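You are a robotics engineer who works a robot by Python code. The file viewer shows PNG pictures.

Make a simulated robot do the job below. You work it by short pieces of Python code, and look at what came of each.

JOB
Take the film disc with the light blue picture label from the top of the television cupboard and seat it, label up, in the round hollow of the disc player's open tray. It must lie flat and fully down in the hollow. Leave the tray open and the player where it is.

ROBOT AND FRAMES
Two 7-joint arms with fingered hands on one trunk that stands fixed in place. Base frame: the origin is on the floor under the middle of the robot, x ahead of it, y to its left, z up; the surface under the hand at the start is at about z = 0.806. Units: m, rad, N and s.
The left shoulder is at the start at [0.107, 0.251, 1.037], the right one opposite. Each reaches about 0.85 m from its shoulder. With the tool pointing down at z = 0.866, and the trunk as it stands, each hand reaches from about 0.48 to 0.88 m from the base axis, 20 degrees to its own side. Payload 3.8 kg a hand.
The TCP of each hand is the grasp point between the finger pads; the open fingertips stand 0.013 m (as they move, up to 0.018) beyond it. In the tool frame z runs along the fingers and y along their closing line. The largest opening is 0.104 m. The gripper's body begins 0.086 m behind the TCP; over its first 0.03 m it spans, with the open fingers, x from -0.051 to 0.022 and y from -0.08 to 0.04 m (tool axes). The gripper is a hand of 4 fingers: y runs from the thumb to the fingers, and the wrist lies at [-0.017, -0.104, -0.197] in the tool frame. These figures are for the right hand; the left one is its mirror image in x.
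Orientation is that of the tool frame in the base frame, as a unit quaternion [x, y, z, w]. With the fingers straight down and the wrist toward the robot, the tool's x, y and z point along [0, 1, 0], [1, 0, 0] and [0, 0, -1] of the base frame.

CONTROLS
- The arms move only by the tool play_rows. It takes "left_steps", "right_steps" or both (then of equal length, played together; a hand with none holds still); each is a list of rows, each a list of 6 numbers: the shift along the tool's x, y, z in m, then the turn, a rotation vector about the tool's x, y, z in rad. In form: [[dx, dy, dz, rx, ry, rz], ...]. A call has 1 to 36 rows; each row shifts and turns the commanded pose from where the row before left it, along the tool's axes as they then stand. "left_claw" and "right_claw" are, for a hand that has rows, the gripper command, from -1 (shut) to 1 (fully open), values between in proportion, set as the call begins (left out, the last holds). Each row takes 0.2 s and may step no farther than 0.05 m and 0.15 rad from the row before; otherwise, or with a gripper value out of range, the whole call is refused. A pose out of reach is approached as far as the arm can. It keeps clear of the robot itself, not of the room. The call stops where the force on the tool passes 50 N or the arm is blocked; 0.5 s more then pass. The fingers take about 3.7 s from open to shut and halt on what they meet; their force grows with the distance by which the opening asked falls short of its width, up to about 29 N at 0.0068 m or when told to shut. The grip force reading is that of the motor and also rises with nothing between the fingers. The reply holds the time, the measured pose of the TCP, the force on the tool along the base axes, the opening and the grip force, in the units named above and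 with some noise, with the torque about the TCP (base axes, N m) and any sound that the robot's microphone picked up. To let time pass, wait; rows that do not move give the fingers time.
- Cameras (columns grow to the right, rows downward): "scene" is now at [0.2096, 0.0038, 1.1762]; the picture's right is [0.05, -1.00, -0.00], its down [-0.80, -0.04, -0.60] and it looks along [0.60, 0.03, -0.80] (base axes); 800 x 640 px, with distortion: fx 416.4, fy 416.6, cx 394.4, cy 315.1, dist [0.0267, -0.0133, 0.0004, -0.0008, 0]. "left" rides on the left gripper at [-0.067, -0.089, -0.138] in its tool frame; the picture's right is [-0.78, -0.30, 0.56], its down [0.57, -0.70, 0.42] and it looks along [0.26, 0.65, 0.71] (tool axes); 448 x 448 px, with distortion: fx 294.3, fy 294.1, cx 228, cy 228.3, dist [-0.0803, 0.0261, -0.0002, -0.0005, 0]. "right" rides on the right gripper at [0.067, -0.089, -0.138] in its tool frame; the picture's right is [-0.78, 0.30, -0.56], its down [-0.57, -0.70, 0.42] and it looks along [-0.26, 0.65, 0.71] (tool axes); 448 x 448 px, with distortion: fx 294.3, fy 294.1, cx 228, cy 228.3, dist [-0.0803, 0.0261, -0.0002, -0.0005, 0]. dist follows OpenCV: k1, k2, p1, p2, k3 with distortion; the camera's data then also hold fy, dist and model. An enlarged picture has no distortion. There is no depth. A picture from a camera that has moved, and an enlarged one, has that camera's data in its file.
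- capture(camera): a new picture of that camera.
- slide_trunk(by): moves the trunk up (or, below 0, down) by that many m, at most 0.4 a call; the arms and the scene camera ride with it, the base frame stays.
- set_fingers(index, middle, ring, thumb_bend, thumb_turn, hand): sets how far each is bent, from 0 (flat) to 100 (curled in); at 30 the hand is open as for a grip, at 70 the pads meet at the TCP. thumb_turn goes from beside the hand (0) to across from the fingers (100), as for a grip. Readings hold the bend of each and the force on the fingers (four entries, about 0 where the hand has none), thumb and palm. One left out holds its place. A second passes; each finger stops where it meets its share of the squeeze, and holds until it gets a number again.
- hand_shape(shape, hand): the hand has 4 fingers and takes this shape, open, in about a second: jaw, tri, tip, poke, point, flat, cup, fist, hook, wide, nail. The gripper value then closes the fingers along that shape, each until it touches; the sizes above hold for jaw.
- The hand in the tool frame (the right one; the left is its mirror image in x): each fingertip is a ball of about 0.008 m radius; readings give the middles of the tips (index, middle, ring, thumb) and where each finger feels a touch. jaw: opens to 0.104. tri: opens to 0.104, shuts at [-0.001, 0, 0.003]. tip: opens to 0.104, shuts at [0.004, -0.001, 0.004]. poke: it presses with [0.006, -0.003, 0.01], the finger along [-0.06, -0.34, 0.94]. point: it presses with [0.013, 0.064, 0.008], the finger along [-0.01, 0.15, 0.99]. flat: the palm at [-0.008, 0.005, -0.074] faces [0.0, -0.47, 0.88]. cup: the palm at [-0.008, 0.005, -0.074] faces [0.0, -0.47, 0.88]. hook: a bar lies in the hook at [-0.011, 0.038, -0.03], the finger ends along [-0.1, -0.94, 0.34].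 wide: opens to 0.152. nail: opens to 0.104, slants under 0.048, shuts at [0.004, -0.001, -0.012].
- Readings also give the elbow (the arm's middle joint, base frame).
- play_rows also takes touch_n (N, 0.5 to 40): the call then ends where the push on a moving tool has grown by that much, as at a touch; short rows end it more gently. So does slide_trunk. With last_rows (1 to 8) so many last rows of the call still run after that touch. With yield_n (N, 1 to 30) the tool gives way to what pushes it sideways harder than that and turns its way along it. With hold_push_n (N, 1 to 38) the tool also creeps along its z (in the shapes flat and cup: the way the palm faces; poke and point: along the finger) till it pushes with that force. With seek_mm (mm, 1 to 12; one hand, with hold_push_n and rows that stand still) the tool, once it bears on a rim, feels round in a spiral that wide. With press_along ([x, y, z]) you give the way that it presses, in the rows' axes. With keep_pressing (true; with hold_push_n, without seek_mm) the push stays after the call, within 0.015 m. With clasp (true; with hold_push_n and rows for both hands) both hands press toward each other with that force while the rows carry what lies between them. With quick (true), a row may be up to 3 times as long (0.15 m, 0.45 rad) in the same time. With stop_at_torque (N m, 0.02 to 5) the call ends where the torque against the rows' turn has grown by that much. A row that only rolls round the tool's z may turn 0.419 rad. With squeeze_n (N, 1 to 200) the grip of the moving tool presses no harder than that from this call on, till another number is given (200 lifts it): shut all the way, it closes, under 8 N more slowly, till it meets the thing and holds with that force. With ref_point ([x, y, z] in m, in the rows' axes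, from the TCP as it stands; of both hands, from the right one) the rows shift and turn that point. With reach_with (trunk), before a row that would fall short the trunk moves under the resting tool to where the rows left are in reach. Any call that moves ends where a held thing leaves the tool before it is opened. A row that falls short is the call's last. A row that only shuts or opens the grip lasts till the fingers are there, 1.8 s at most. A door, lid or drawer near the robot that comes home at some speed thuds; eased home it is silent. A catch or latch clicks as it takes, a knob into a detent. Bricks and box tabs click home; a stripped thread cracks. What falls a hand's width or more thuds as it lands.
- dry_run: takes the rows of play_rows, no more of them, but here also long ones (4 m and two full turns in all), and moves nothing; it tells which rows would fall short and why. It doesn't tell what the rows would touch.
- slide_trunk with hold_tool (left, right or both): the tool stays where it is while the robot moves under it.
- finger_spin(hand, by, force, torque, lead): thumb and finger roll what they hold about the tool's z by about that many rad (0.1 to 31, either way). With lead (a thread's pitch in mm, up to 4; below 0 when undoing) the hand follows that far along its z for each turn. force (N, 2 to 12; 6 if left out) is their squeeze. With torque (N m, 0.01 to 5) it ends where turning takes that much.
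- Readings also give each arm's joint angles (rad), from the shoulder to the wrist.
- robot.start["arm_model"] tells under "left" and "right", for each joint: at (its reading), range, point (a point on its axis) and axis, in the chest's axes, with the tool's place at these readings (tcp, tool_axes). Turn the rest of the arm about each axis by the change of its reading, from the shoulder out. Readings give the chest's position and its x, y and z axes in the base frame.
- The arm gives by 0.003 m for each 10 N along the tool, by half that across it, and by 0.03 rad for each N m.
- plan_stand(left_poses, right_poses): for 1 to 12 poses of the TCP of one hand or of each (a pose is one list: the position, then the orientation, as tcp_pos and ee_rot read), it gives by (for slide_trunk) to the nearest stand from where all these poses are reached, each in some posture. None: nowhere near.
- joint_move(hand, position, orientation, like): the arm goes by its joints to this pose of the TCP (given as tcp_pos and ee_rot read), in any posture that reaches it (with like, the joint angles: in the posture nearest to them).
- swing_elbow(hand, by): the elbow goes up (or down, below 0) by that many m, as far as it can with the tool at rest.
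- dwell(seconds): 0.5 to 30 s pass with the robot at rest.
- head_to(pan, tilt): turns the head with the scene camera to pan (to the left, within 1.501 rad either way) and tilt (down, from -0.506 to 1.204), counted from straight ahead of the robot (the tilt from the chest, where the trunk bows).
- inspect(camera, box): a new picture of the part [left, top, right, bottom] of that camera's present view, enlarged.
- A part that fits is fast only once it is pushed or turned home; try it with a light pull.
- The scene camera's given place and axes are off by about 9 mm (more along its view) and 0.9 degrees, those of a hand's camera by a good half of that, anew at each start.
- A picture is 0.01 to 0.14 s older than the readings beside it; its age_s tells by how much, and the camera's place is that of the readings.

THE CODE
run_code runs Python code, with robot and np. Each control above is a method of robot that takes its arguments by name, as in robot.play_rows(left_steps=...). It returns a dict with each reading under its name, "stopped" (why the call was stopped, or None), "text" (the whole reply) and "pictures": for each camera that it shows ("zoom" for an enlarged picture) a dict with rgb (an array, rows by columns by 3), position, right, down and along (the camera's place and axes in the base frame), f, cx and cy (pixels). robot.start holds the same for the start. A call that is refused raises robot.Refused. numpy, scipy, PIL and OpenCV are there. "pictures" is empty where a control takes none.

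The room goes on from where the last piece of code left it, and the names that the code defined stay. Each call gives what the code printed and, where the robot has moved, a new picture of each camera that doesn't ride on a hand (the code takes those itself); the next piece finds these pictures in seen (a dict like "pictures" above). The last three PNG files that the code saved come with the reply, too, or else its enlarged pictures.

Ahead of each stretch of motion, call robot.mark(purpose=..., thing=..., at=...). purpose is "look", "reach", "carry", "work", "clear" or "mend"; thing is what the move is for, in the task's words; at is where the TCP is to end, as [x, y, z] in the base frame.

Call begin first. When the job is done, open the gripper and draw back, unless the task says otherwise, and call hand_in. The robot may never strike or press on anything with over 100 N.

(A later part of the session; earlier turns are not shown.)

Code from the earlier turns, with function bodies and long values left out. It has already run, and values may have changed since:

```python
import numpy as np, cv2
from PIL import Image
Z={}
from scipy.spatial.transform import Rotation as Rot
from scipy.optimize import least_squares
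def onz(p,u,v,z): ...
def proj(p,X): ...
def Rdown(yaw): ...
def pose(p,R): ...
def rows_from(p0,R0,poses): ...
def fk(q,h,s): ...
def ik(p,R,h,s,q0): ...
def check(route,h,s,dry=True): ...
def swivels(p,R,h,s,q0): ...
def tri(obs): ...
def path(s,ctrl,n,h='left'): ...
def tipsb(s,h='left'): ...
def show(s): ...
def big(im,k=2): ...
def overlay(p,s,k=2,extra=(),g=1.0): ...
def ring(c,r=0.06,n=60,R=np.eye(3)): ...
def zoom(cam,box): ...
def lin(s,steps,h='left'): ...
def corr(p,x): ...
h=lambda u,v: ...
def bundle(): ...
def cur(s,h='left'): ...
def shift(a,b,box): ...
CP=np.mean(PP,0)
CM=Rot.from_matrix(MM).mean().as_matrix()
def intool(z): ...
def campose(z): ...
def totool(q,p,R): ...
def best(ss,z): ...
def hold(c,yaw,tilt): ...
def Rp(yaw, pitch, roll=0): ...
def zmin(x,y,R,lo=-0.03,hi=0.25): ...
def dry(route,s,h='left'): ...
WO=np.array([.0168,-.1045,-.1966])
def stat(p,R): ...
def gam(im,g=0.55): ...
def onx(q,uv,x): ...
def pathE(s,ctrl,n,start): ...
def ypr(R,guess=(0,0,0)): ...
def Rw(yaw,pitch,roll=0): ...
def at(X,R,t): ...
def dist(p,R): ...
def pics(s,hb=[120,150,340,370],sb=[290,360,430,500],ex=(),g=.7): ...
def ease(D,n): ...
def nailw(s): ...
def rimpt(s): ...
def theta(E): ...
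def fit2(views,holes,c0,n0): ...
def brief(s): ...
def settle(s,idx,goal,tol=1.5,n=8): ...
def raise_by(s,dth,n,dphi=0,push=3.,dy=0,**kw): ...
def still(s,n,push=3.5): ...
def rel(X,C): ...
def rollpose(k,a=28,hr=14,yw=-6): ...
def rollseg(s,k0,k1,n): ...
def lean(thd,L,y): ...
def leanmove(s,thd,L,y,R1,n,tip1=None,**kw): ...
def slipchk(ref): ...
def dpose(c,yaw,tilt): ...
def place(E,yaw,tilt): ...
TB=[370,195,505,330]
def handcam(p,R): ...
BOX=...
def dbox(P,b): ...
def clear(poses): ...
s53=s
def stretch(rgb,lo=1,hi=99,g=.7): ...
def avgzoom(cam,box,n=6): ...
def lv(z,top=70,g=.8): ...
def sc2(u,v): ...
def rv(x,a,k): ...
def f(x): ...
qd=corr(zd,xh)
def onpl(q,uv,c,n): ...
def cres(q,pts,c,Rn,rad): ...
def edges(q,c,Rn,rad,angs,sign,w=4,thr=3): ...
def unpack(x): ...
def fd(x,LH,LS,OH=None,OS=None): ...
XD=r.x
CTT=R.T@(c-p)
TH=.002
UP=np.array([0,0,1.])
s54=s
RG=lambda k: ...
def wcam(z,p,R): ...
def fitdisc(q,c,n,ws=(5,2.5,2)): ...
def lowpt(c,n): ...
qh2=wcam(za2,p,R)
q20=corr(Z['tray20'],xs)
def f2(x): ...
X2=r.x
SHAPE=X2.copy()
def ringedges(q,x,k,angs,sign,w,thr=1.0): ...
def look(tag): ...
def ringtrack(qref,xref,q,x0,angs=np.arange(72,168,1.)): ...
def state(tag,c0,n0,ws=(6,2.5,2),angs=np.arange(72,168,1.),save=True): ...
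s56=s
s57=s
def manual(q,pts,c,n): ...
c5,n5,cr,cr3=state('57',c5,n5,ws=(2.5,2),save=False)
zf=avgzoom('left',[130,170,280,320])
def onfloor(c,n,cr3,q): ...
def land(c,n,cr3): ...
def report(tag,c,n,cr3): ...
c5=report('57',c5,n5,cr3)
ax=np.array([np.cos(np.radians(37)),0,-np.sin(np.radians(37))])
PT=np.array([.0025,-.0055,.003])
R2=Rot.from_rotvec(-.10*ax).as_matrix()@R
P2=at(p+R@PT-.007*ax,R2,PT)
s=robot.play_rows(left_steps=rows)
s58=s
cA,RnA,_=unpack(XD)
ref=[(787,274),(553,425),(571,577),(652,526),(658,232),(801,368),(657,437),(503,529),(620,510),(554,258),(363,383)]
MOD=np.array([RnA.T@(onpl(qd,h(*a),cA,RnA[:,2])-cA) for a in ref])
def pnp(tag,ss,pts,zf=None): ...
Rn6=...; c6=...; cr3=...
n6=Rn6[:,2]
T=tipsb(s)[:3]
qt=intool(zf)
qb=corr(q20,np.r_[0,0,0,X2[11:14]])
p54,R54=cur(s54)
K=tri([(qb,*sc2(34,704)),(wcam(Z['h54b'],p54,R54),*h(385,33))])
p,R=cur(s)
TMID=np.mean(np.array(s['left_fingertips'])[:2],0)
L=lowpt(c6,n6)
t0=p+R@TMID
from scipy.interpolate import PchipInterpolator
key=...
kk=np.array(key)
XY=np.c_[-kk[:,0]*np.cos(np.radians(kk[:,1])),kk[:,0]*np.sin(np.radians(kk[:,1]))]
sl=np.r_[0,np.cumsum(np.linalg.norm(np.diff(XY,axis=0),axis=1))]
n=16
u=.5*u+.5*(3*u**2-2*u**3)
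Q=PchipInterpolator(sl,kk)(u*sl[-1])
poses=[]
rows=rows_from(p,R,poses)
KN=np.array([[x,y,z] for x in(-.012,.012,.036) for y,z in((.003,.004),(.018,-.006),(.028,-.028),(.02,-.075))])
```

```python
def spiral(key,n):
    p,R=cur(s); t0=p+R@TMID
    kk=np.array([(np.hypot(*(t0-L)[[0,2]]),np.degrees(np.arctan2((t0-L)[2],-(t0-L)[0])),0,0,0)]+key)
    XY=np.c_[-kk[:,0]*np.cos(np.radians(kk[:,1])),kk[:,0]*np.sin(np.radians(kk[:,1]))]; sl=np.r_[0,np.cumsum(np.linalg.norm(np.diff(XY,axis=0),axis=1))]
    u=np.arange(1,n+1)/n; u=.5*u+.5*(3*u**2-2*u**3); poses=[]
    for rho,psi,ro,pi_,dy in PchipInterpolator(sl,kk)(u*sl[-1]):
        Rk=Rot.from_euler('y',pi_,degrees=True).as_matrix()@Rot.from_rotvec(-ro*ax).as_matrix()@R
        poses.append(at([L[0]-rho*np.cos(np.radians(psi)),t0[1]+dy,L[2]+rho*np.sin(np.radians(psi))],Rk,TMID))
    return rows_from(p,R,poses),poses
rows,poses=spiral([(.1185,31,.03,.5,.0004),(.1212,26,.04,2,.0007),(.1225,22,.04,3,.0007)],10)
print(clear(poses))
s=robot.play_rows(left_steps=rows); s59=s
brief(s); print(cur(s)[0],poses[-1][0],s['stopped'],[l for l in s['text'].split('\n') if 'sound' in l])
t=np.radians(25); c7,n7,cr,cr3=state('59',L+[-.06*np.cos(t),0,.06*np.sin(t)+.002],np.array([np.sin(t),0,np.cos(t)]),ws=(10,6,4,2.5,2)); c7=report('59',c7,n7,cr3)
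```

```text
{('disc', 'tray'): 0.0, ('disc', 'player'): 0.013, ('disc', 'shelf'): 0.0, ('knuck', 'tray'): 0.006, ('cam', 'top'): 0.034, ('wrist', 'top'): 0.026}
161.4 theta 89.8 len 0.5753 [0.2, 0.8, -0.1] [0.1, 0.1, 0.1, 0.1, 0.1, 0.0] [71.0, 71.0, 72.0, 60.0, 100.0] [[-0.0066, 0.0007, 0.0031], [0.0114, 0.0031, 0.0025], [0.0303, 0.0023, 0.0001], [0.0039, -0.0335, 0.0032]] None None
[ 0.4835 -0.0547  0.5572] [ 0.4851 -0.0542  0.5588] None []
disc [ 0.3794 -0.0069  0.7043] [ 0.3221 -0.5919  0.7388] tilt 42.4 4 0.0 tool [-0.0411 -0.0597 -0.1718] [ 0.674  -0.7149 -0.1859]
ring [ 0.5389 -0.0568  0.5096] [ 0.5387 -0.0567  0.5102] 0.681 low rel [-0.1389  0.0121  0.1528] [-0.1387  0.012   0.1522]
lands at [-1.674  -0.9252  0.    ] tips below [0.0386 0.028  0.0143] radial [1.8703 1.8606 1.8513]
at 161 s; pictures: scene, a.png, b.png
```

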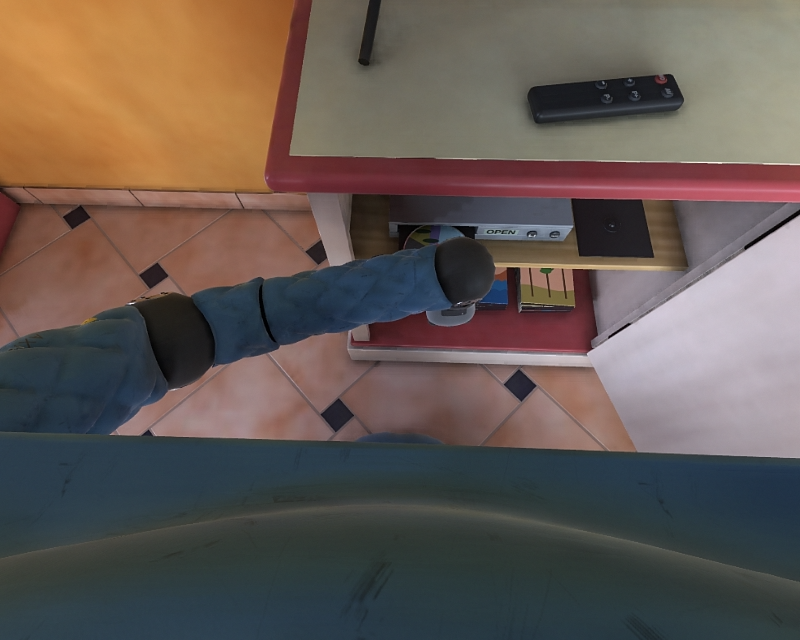

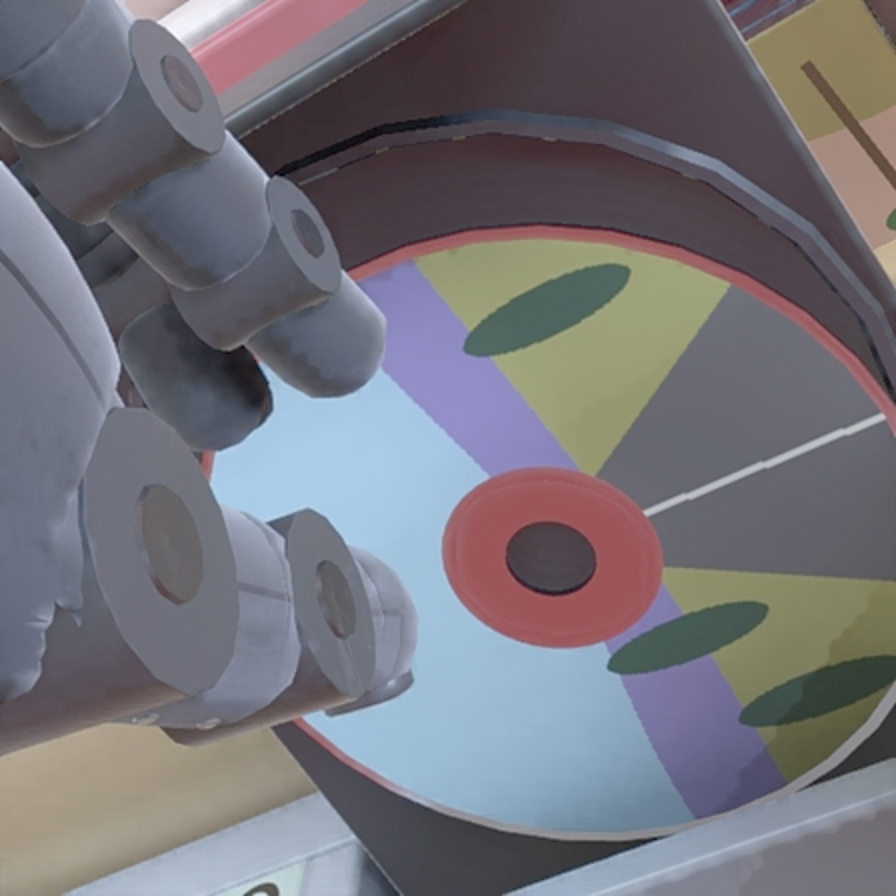

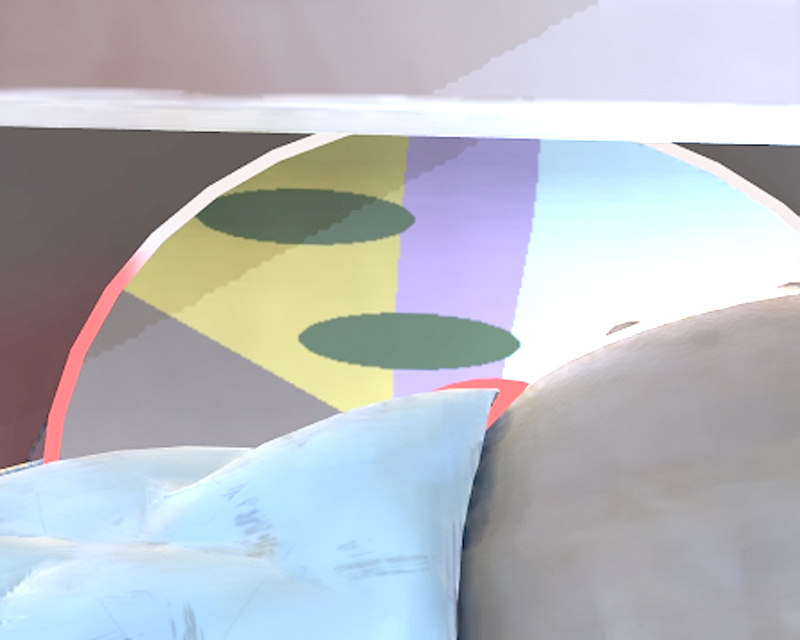

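```python
p,R=cur(s)
W=avgzoom('left',[185,200,375,390]); Z['h59w']=W; qw=wcam(W,p,R); qD=wcam(Z['59'][1],p,R)
cr,cr3,cc=ringtrack(qh2,SHAPE,qw,SHAPE,np.arange(90,165,1.)); print('ring',cr,cr3,cc)
pts=[(884,417),(645,515),(697,818),(789,785),(731,286),None,(768,610),(608,668),(739,718),(630,270),(464,348)]
ok=[i for i,a in enumerate(pts) if a]; uv=np.array([h(*pts[i]) for i in ok]); R0=Rot.align_vectors([UP],[Rn6[:,2]])[0].as_matrix()@Rn6
r=least_squares(lambda x:(proj(qD,x[:3]+MOD[ok]@(R0@Rot.from_rotvec(x[3:]).as_matrix()).T)-uv).ravel(),np.r_[.56,-.056,.514,.01,.01,.01],x_scale=.001)
c8=r.x[:3]; n8=(R0@Rot.from_rotvec(r.x[3:]).as_matrix())[:,2]; print('pnp',c8,n8,np.std(r.fun))
c8,n8,k,e=fitdisc(qw,c8,n8,(3,2)); print('edge',c8,n8,k,e)
print('hole on z',onz(qD,*h(551,558),cr3[2]+.004)-cr3)
for nm,u,xx in (('PIP',(348,364),(-.007,-.009,-.011)),('DIP',(516,535),(-.0066,-.0075,-.009))):
    print(nm,[onpl(qt,h(*u),np.array([x,0,0]),np.array([1.,0,0])) for x in xx])
for z_ in (.512,.516,.52,.524,.528):
    print(z_,onz(qb,*sc2(200,701),z_),onz(qh2,*h(160,137),z_),onz(qD,*h(330,83),z_)-cr3+X2[:3],'front',onz(qb,*sc2(200,714),z_)[0],onz(qb,*sc2(200,762),z_-.02)[0])
Image.fromarray(big(gam(W['rgb'],.55),2)).save('a.png')
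zs5=avgzoom('scene',[400,175,540,287]); Image.fromarray(gam(zs5['rgb'],.55)).save('b.png')
hl=robot.capture(camera='left')['pictures']['left']; Image.fromarray(big(gam(hl['rgb'],.6),2)).save('c.png')
```

```text
ring [ 0.5389 -0.0568  0.5096] [ 0.5385 -0.0567  0.5107] 0.8425563056199578
pnp [ 0.5536 -0.0577  0.5122] [-0.0125 -0.0164  0.9998] 1.0401661537672569
edge [ 0.5485 -0.0569  0.5189] [ 0.0121 -0.0308  0.9995] 40 0.04454037897346933
hole on z [0.0134 0.0001 0.004 ]
PIP [array([-0.007 ,  0.0165, -0.0325]), array([-0.009 ,  0.0128, -0.0359]), array([-0.011 ,  0.0092, -0.0394])]
DIP [array([-0.0066,  0.0067, -0.009 ]), array([-0.0075,  0.0053, -0.0109]), array([-0.009 ,  0.0028, -0.014 ])]
0.512 [ 0.4696 -0.0178  0.512 ] [ 0.4655 -0.0254  0.512 ] [ 0.4674 -0.042   0.511 ] front 0.4670897850089963 0.46628234464863727
0.516 [ 0.4678 -0.0177  0.516 ] [ 0.4651 -0.0247  0.516 ] [ 0.4666 -0.0406  0.515 ] front 0.4653554599591238 0.46460520898746954
0.52 [ 0.4661 -0.0176  0.52  ] [ 0.4648 -0.024   0.52  ] [ 0.4658 -0.0393  0.519 ] front 0.46362113490925133 0.4629280733263017
0.524 [ 0.4643 -0.0174  0.524 ] [ 0.4644 -0.0233  0.524 ] [ 0.465  -0.0379  0.523 ] front 0.4618868098593788 0.4612509376651339
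0.528 [ 0.4626 -0.0173  0.528 ] [ 0.464  -0.0226  0.528 ] [ 0.4641 -0.0366  0.527 ] front 0.4601524848095063 0.4595738020039662
at 161 s; pictures: a.png, b.png, c.png
```

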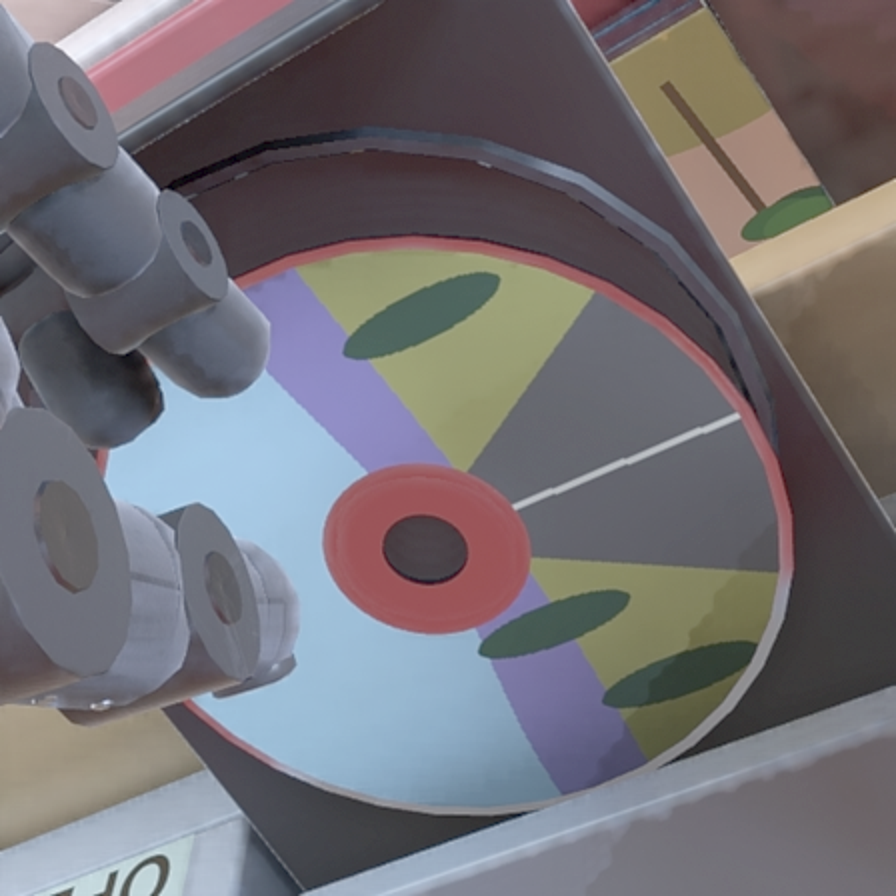

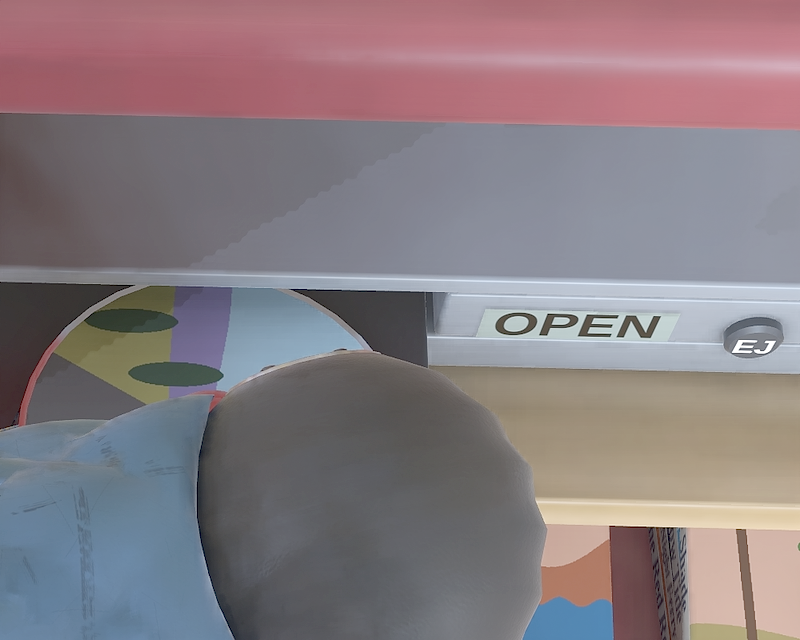

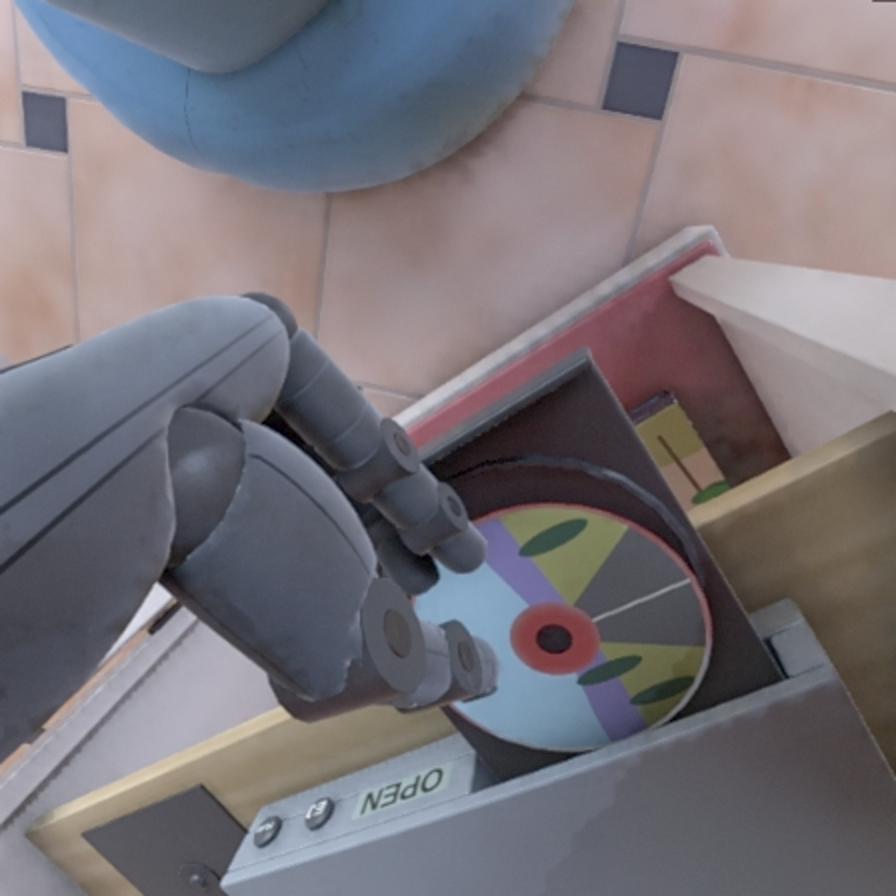

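```python
BOX['tray']=([.4585,-.126,.50],[.465,.014,.5235])
p,R=cur(s); T=tipsb(s); print(T, 'tilt',np.degrees(np.arcsin(-R[2,2])),R[2,0])
RC=cr3.copy(); TI=np.array(s['left_fingertips'][0])
R2=Rot.from_euler('y',1.0,degrees=True).as_matrix()@R
tgt=np.array([RC[0]-.0035,T[0,1]-.002,RC[2]+.004+.008+.005])
P3=at(tgt,R2,TI); Pm=at([tgt[0]-.008,tgt[1],T[0,2]-.004],R2,TI)
rows,poses=path(s,[Pm,P3],9)
def clear2(poses):
    out={}
    seg=lambda a,b:np.linspace(a,b,8)
    FP=np.vstack([np.vstack([seg([x0,.001+o,.003],[x1,.019+o,-.031]),seg([x1,.019+o,-.031],[x2,.03,-.088])]) for x0,x1,x2,o in((-.0066,-.009,-.014,0),(.011,.011,.011,.004),(.03,.033,.036,.002))])
    parts={'fing':(FP,.0095),'cam':(np.array([CP-.018*CM[:,2]]),.02),'wrist':(np.array([WO]),.04)}
    for p,R in poses:
        for k,(P,r) in parts.items():
            for n in('tray','top','stile','player'):
                d=dbox(P@R.T+p,BOX[n])-r; out[k,n]=min(out.get((k,n),9),d)
    return {k:round(float(v),4) for k,v in out.items() if v<.06}
print(clear2(poses)); print('end of slide',clear2([at(tgt+[-.0145,0,-.007],R2,TI)])); print(robot.dry_run(left_steps=rows)['text'])
for dp,dxx in((0,0),(2.5,0),(1,.003),(2.5,.002)):
    R3=Rot.from_euler('y',dp,degrees=True).as_matrix()@R; print(dp,dxx,clear2([at(tgt+[dxx,0,0],R3,TI),at(tgt+[dxx-.0145,0,-.007],R3,TI)]))
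```

```text
[[ 0.4851 -0.0482  0.5542]
 [ 0.4844 -0.0664  0.5542]
 [ 0.4841 -0.0851  0.558 ]
 [ 0.5064 -0.0549  0.5822]] tilt 37.006577952011526 0.08832121312701335
{('fing', 'tray'): 0.0143, ('cam', 'top'): 0.0419, ('cam', 'stile'): 0.0489, ('wrist', 'top'): 0.0032}
end of slide {('fing', 'tray'): 0.0014, ('cam', 'stile'): 0.0583, ('wrist', 'top'): 0.021}
every row is in reach
left fingertips at the last pose, as now bent (base frame): [[0.536, -0.049, 0.529], [0.536, -0.067, 0.529], [0.535, -0.086, 0.533], [0.557, -0.056, 0.557]]
0 0 {('fing', 'tray'): 0.0004, ('cam', 'top'): 0.0599, ('cam', 'stile'): 0.0507, ('wrist', 'top'): 0.0101}
2.5 0 {('fing', 'tray'): 0.0026, ('cam', 'top'): 0.0572, ('cam', 'stile'): 0.0464, ('wrist', 'top'): 0.0021}
1 0.003 {('fing', 'tray'): 0.0023, ('fing', 'player'): 0.0576, ('cam', 'top'): 0.0588, ('cam', 'stile'): 0.0472, ('wrist', 'top'): 0.0053}
2.5 0.002 {('fing', 'tray'): 0.0034, ('fing', 'player'): 0.0586, ('cam', 'top'): 0.0572, ('cam', 'stile'): 0.0453, ('wrist', 'top'): 0.0013}
at 161 s; pictures: scene
```

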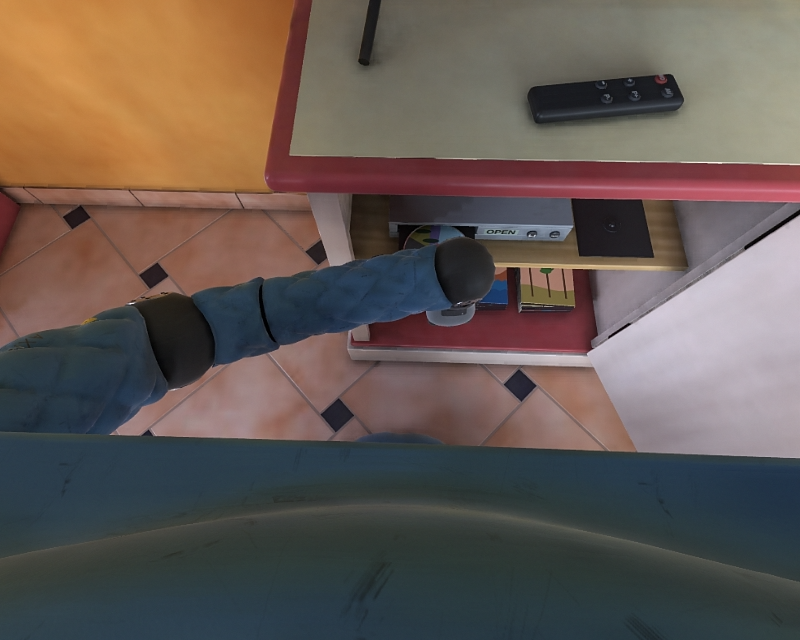

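```python
def clear2(poses):
    out={}
    seg=lambda a,b:np.linspace(a,b,8)
    FP=np.vstack([np.vstack([seg([x0,.002,.003],[x1,yp,-.031]),seg([x1,yp,-.031],[x2,.03,-.088])]) for x0,x1,x2,yp in((-.0066,-.010,-.015,.021),(.011,.011,.011,.033),(.03,.033,.036,.028))])
    parts={'fing':(FP,.0095),'thumb':(seg([.004,-.0335,.003],[-.008,-.045,-.07]),.014),'cam':(np.array([CP-.018*CM[:,2]]),.02),'wrist':(np.array([WO]),.04)}
    for p,R in poses:
        for k,(P,r) in parts.items():
            for n in('tray','top','stile','player'):
                d=dbox(P@R.T+p,BOX[n])-r; out[k,n]=min(out.get((k,n),9),d)
    return {k:round(float(v),4) for k,v in out.items() if v<.06}
def Rroll(yaw,tilt,roll): return Rw(yaw,90-tilt)@Rot.from_euler('z',-roll,degrees=True).as_matrix()
print(np.degrees(Rot.from_matrix(Rroll(0,37,6.4)@R.T).as_rotvec()))
tgt=np.array([RC[0]-.011,RC[1]+.001,RC[2]+.004+.008+.005])
for yaw,tilt,roll in((0,42,45),(0,43,55),(0,45,60),(10,43,55)):
    R3=Rroll(yaw,tilt,roll); P3=at(tgt,R3,TI)
    print(yaw,tilt,roll,clear2([P3,at(tgt+[-.0145,0,-.007],R3,TI)]))
    check([P3],'left',s)
```

```text
[-0.04   -0.0065  0.2212]
0 42 45 {('fing', 'tray'): 0.0032, ('fing', 'player'): 0.0524, ('thumb', 'tray'): 0.0476, ('thumb', 'player'): 0.0434, ('wrist', 'top'): 0.014}
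every row is in reach
left fingertips at the last pose, as now bent (base frame): [[0.528, -0.055, 0.529], [0.536, -0.069, 0.537], [0.543, -0.082, 0.55], [0.549, -0.038, 0.552]]
[ 0.5286 -0.0599  0.5336] [ 0.72  0.07 -1.07  1.38  0.41 -1.02 -1.53] 0.0 elbow [0.27  0.246 0.756] wrist [0.44  0.002 0.729]
0 43 55 {('fing', 'tray'): 0.0063, ('fing', 'player'): 0.0492, ('thumb', 'tray'): 0.0433, ('thumb', 'player'): 0.0453, ('wrist', 'top'): 0.0221}
every row is in reach
left fingertips at the last pose, as now bent (base frame): [[0.528, -0.055, 0.529], [0.537, -0.067, 0.539], [0.546, -0.077, 0.553], [0.547, -0.033, 0.55]]
[ 0.5292 -0.0589  0.534 ] [ 0.66  0.09 -1.01  1.41  0.4  -0.93 -1.45] 0.0 elbow [0.254 0.253 0.748] wrist [0.436 0.017 0.722]
0 45 60 {('fing', 'tray'): 0.0092, ('fing', 'player'): 0.0471, ('thumb', 'tray'): 0.0419, ('thumb', 'player'): 0.046, ('wrist', 'top'): 0.0224, ('wrist', 'stile'): 0.0554}
every row is in reach
left fingertips at the last pose, as now bent (base frame): [[0.528, -0.055, 0.529], [0.538, -0.066, 0.539], [0.548, -0.074, 0.553], [0.547, -0.031, 0.548]]
[ 0.5296 -0.0584  0.5341] [ 0.64  0.09 -0.97  1.41  0.42 -0.9  -1.41] 0.0 elbow [0.249 0.254 0.745] wrist [0.438 0.024 0.72 ]
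10 43 55 {('fing', 'tray'): 0.0079, ('fing', 'player'): 0.0456, ('thumb', 'tray'): 0.0402, ('thumb', 'player'): 0.0494, ('wrist', 'top'): 0.0286}
every row is in reach
left fingertips at the last pose, as now bent (base frame): [[0.528, -0.055, 0.529], [0.539, -0.065, 0.539], [0.55, -0.073, 0.553], [0.543, -0.03, 0.55]]
[ 0.5297 -0.0585  0.534 ] [ 0.62  0.04 -0.99  1.4   0.21 -0.96 -1.23] 0.0 elbow [0.244 0.238 0.743] wrist [0.424 0.    0.722]
at 161 s; pictures: scene
```

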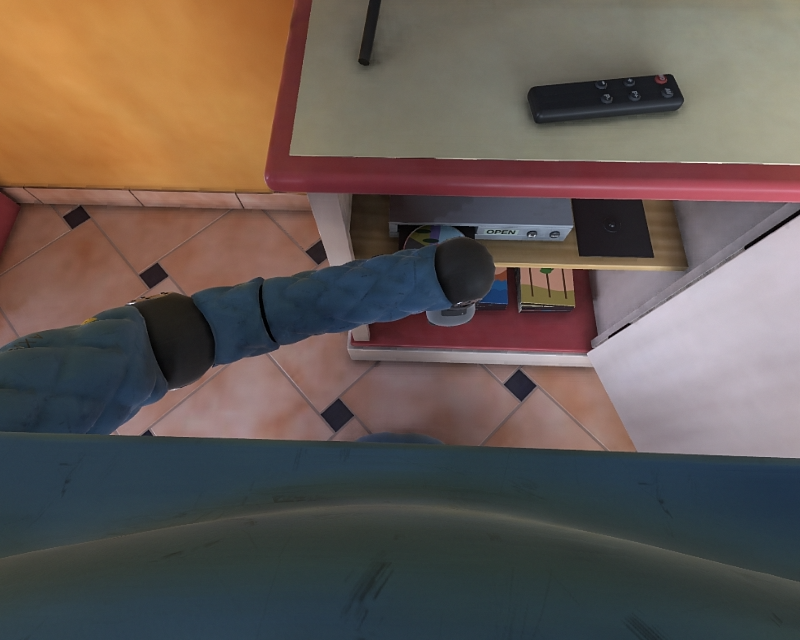

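```python
R3=Rroll(8,45,57); P3=at(tgt,R3,TI); Pm=at([tgt[0]-.012,tgt[1]+.002,.551],Rroll(6,42,44),TI)
rows,poses=path(s,[Pm,P3],13); cl=clear2(poses); print(cl,np.abs(rows).max(0)); assert min(cl.values())>.012
robot.mark(purpose='mend',thing='film disc with the light blue picture label',at=[float(v) for v in np.round(P3[0]+[-.0145,0,-.007],3)])
s=robot.play_rows(left_steps=rows); s60=s
brief(s); print(cur(s)[0],P3[0],s['stopped'],s['left_elbow'],tipsb(s)[0])
p,R=cur(s); W=avgzoom('left',[120,150,370,400]); Z['h60']=W
Image.fromarray(overlay(wcam(W,p,R),s,g=.55,extra=[np.array([rv(SHAPE,a,'ob') for a in range(0,360,15)])])).save('a.png')
zt=avgzoom('scene',TB); Z['s60']=zt; Image.fromarray(gam(zt['rgb'],.55)).save('b.png')
```

```text
{('fing', 'tray'): 0.0195, ('fing', 'player'): 0.0452, ('thumb', 'tray'): 0.0555, ('thumb', 'player'): 0.0485, ('cam', 'top'): 0.0537, ('wrist', 'top'): 0.013} [0.0015 0.0019 0.0053 0.0065 0.0178 0.1037]
164.4 theta 95.7 len 0.5615 [0.1, 0.0, -0.3] [0.1, 0.0, 0.1, 0.0, 0.0, 0.0] [71.0, 71.0, 72.0, 60.0, 100.0] [[-0.0066, 0.0007, 0.0031], [0.0114, 0.0031, 0.0025], [0.0303, 0.0023, 0.0001], [0.0039, -0.0335, 0.0032]] None None
[ 0.5301 -0.0567  0.5335] [ 0.5299 -0.0584  0.534 ] None [0.2432, 0.2447, 0.7428] [ 0.5277 -0.054   0.5271]
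at 164 s; pictures: scene, a.png, b.png
```

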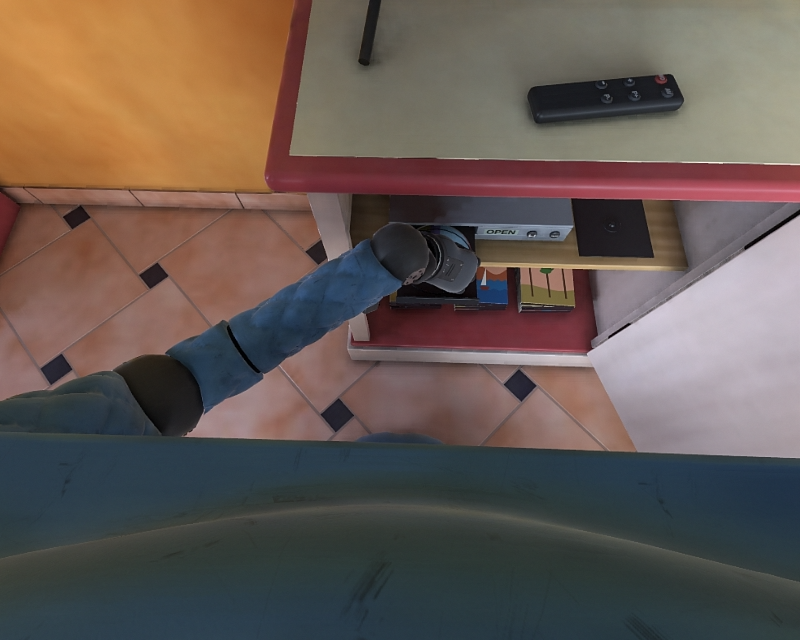

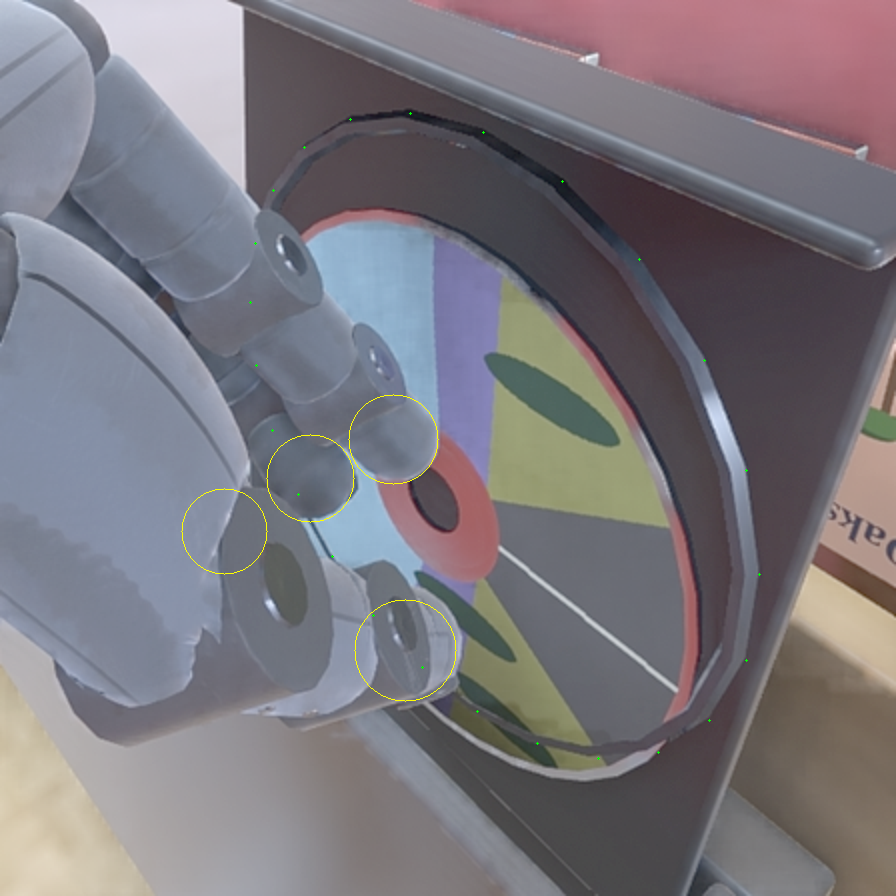

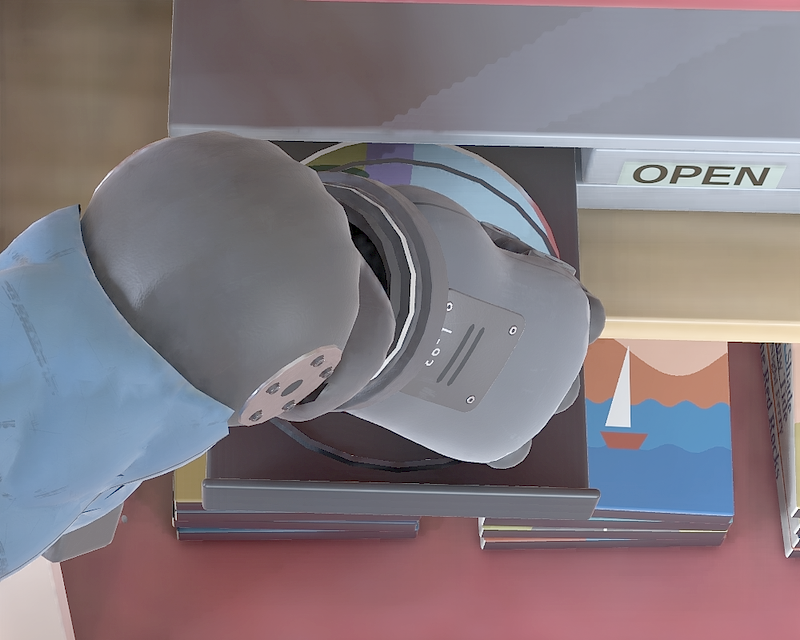

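```python
p,R=cur(s); qw=wcam(Z['h60'],p,R)
ov={210:(349,116),195:(411,110),180:(485,130),165:(564,180),150:(641,257),135:(707,360),120:(749,468),105:(761,573),90:(748,660)}
ov={a+15:u for a,u in ov.items()} if np.linalg.norm(proj(qw,rv(SHAPE,180,'ob'))[0]-h(485,130))>10 else ov
print({a:np.round((proj(qw,rv(SHAPE,a,'ob'))[0]+.5)*2-.5).tolist() for a in ov})
r=least_squares(lambda y:np.concatenate([proj(qw,rv(np.r_[y,SHAPE[3:]],a,'ob'))[0]-h(*u) for a,u in ov.items()]),SHAPE[:3],x_scale=.001); RC2=r.x; print('ring',RC2,np.round(r.fun,1))
pts=[(679,694),(499,546),None,None,(669,527),(609,764),(515,660),(415,572),None,(618,443),(486,356)]
ok=[i for i,a in enumerate(pts) if a]; uv=np.array([h(*pts[i]) for i in ok]); R0=Rot.align_vectors([UP],[Rn6[:,2]])[0].as_matrix()@Rn6
r=least_squares(lambda x:(proj(qw,x[:3]+MOD[ok]@(R0@Rot.from_rotvec(x[3:]).as_matrix()).T)-uv).ravel(),np.r_[.555,-.056,.512,.01,.01,.01],x_scale=.001)
c9=r.x[:3]; n9=(R0@Rot.from_rotvec(r.x[3:]).as_matrix())[:,2]; print('pnp',c9-RC2,n9,np.std(r.fun))
c9,n9,k,e=fitdisc(qw,c9,n9,(3,2)); print('edge',c9-RC2,n9,k,e)
za3=avgzoom('left',[255,305,335,385]); Image.fromarray(big(gam(za3['rgb'],.55),2)).save('a.png')
za4=avgzoom('left',[200,170,300,270]); Image.fromarray(big(gam(za4['rgb'],.55),2)).save('b.png')
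za5=avgzoom('scene',[415,212,480,264]); Image.fromarray(gam(za5['rgb'],.55)).save('c.png')
```

```text
{210: [350.0, 119.0], 195: [410.0, 113.0], 180: [483.0, 132.0], 165: [562.0, 181.0], 150: [639.0, 259.0], 135: [704.0, 360.0], 120: [746.0, 470.0], 105: [759.0, 574.0], 90: [746.0, 660.0]}
ring [ 0.5392 -0.056   0.5099] [ 0.8  0.7  0.1  0.2 -0.4 -0.2 -0.2 -0.6  0.1  0.1 -0.5 -0.9 -0.4  0.4
  0.6  0.4  0.1  0.1]
pnp [ 0.0142 -0.0015  0.0012] [0.0177 0.0071 0.9998] 1.182452213738665
edge [ 0.0095 -0.0001  0.0048] [ 0.0135 -0.0127  0.9998] 39 0.060809675834642495
at 164 s; pictures: a.png, b.png, c.png
```

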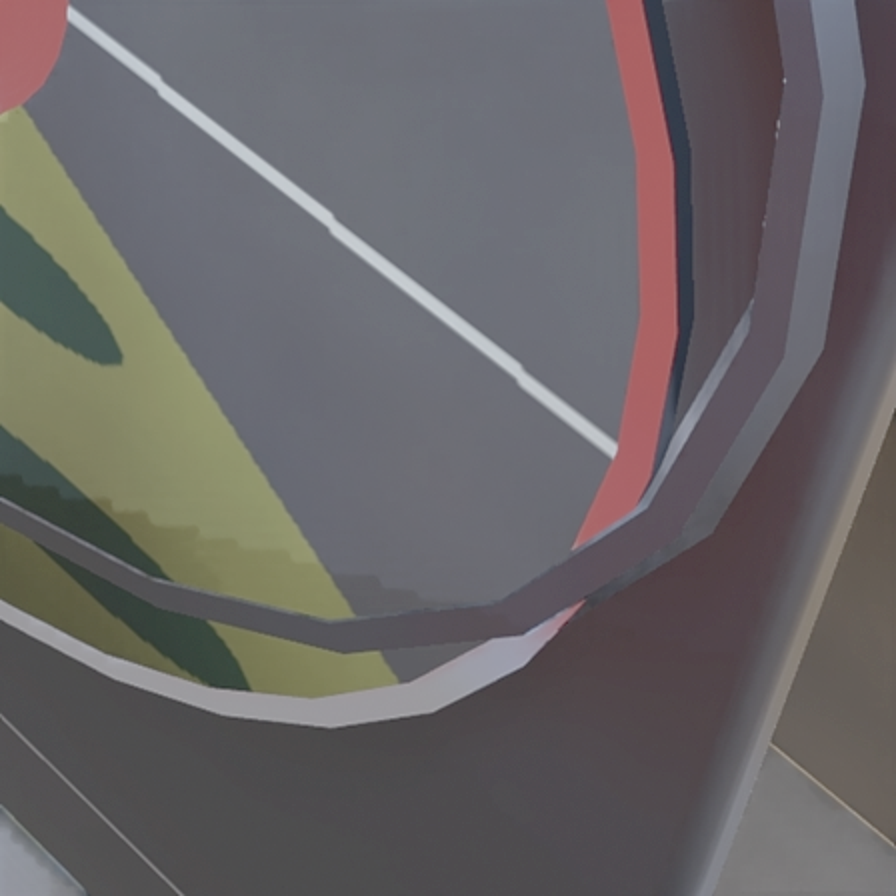

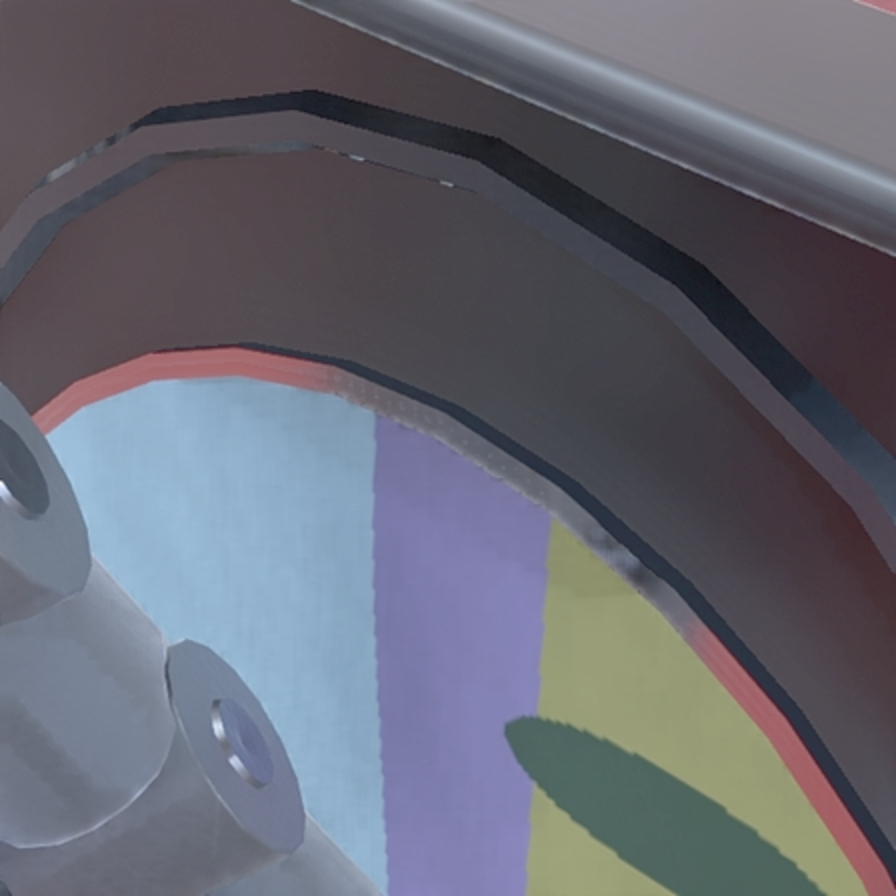

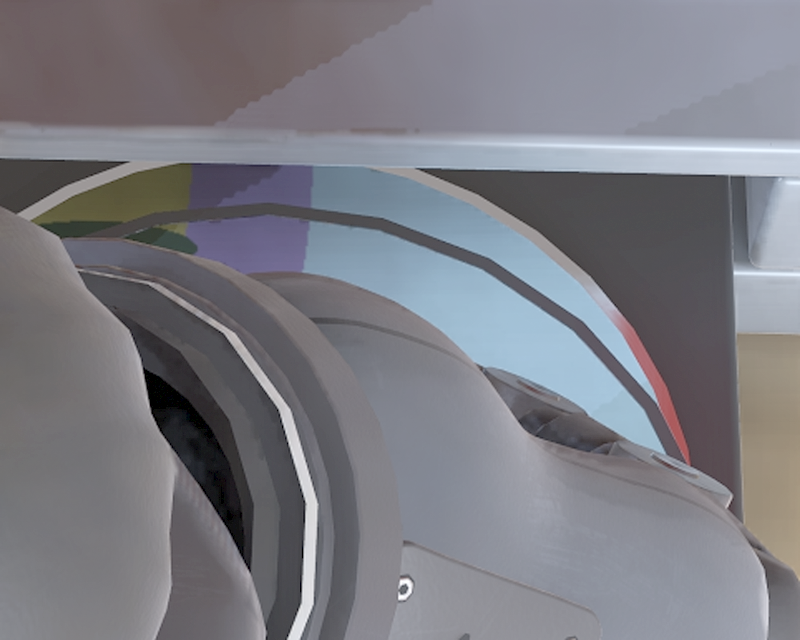

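```python
s=robot.play_rows(left_steps=lin(s,[[0,0,-.0015]]*7),touch_n=1.6); s61=s
brief(s); print(cur(s)[0],s['stopped'],tipsb(s)[0])
qref=qw; XREF=np.r_[RC2,SHAPE[3:]]
def flat(tag,c0,zt=.0018):
    p,R=cur(s); W=avgzoom('left',[120,150,370,400]); Z[tag]=W; q=wcam(W,p,R)
    cr,cr3,cc=ringtrack(qref,XREF,q,XREF,np.arange(95,205,1.))
    g=np.arange(-.08,.08,.0002); XX,YY=np.meshgrid(-g,-g,indexing='ij')
    u=proj(q,np.c_[XX.ravel()+cr3[0],YY.ravel()+cr3[1],np.full(XX.size,cr3[2]+zt)]).reshape(*XX.shape,2).astype(np.float32)
    top=cv2.remap(gam(W['rgb'],.55),u[...,0],u[...,1],cv2.INTER_CUBIC); Z[tag+'top']=top.copy()
    for rr in(.0075,.018): cv2.circle(top,(400,400),int(rr/.0002),(0,255,0),1)
    print('ring',cr3,round(cc,3))
    Image.fromarray(big(gam(W['rgb'],.55),2)).save('a.png'); Image.fromarray(top).save('b.png'); return q,cr3
q,cr3=flat('h61',None)
```

```text
166.1 theta 95.7 len 0.5579 [0.7, 0.1, 0.4] [0.1, 0.0, 0.0, 0.1, 0.0, 0.1] [71.0, 71.0, 72.0, 60.0, 100.0] [[-0.007, -0.0001, 0.0027], [0.0114, 0.0031, 0.0025], [0.0303, 0.0023, 0.0001], [0.0039, -0.0335, 0.0032]] None stopped in row 6 (left hand): the force on the tool changed by as much as was asked; the commanded pose now lies on the row's line, as far along as the tool got
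[ 0.5298 -0.057   0.5296] stopped in row 6 (left hand): the force on the tool changed by as much as was asked; the commanded pose now lies on the row's line, as far along as the tool got [ 0.5271 -0.0534  0.5236]
ring [ 0.539  -0.0562  0.5111] 0.977
at 166 s; pictures: scene, a.png, b.png
```

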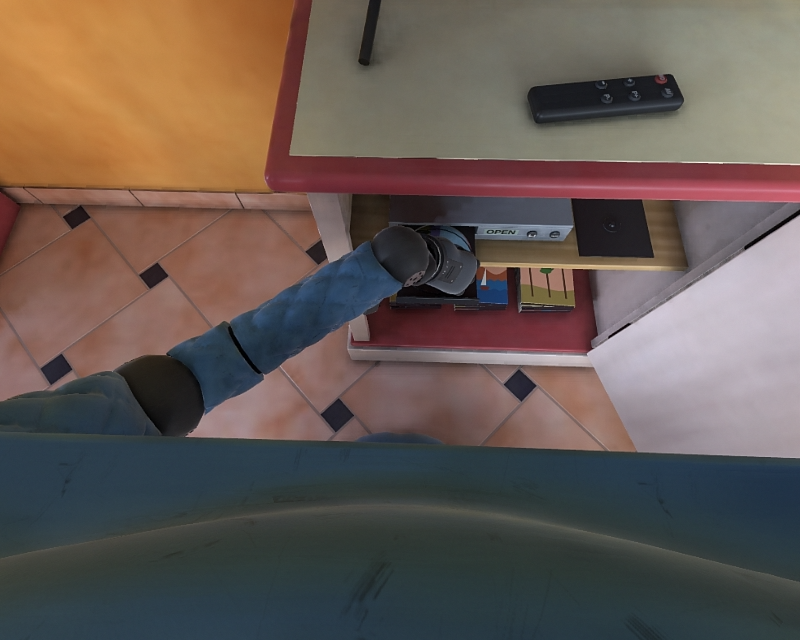

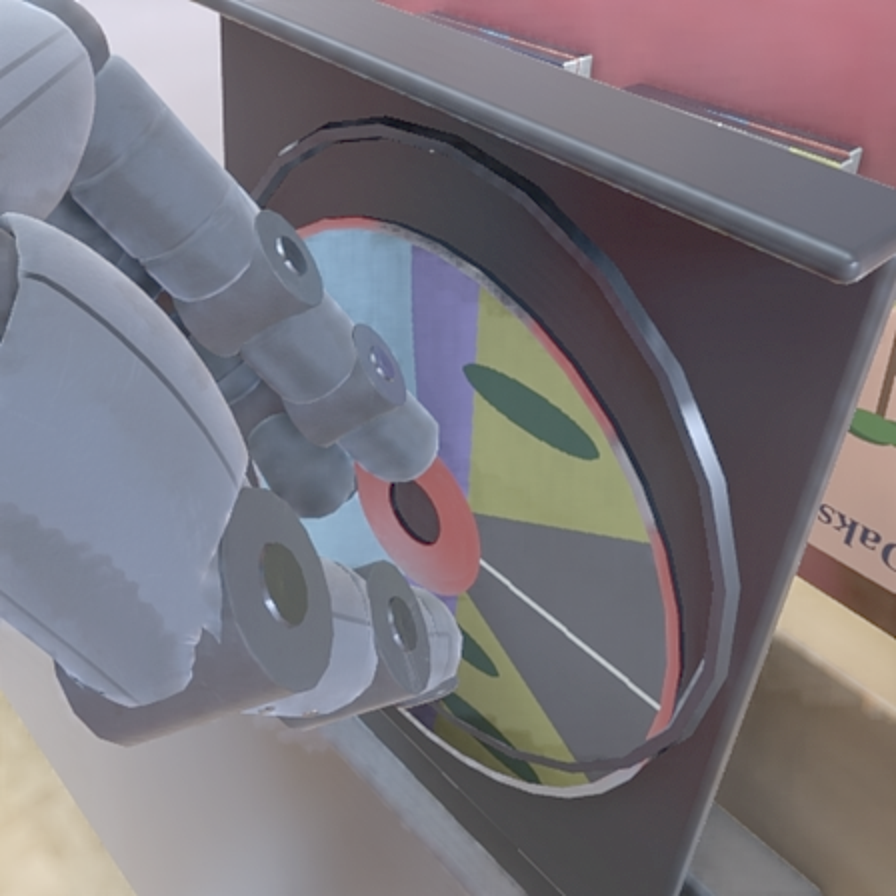

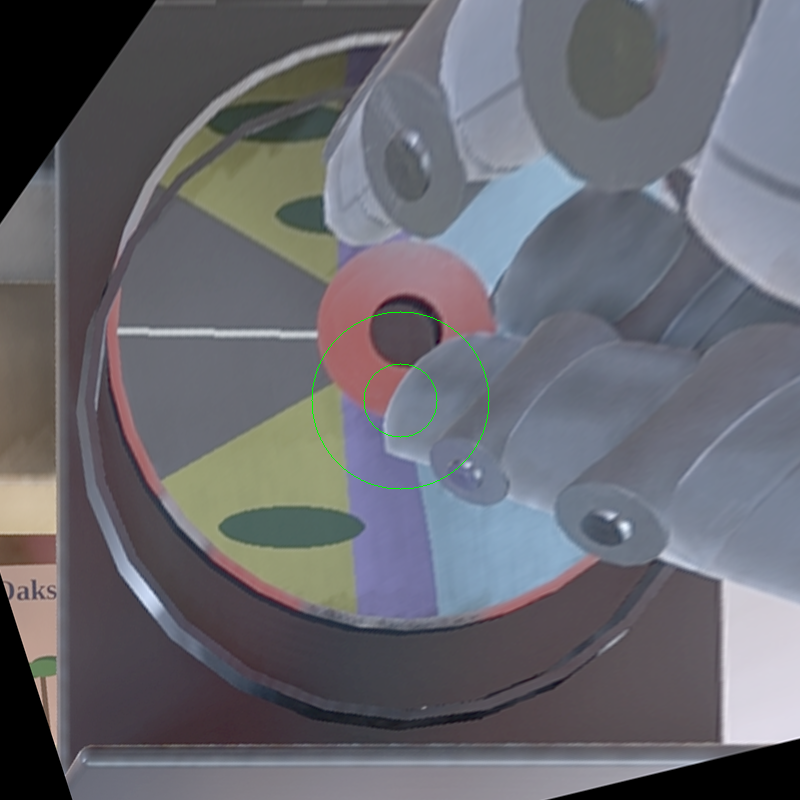

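```python
p,R=cur(s); DN=[float(v) for v in R.T@-UP]
s=robot.play_rows(left_steps=[[0,0,0,0,0,0]]*3,hold_push_n=2.5,press_along=DN); s62=s
brief(s); print(cur(s)[0],s['stopped'],tipsb(s)[0])
tc=s.get('left_touch')
if s['left_finger forces'][0]>1 and max(s['left_finger forces'][1:])<.6 and tc and tc[0] is not None and tc[0][2]>-.02:
    s=robot.play_rows(left_steps=lin(s,ease([-.014,.001,0],10)),hold_push_n=2.5,press_along=DN); s63=s
    brief(s); print(cur(s)[0],s['stopped'],tipsb(s)[0])
q,cr3=flat('h63',None)
```

```text
166.8 theta 95.7 len 0.5572 [0.3, -0.8, 2.1] [2.6, 0.0, 0.0, 0.0, 0.0, 0.0] [71.0, 71.0, 72.0, 60.0, 100.0] [[-0.007, -0.0001, 0.0027], [0.0114, 0.0031, 0.0025], [0.0303, 0.0023, 0.0001], [0.0039, -0.0335, 0.0032]] [[-0.0113, 0.0026, 0.0114], None, None, None] None
[ 0.53   -0.0565  0.5289] None [ 0.5273 -0.0529  0.5229]
169.0 theta 94.3 len 0.5557 [0.3, 0.6, 1.9] [2.4, 0.0, 0.0, 0.0, 0.0, 0.0] [71.0, 71.0, 72.0, 60.0, 100.0] [[-0.007, -0.0004, 0.0031], [0.0114, 0.0031, 0.0025], [0.0303, 0.0023, 0.0001], [0.0039, -0.0335, 0.0032]] [[-0.0107, 0.0013, 0.0106], None, None, None] None
[ 0.5168 -0.0572  0.5283] None [ 0.5145 -0.0533  0.5221]
ring [ 0.5387 -0.0569  0.5115] 0.937
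at 169 s; pictures: scene, a.png, b.png
```

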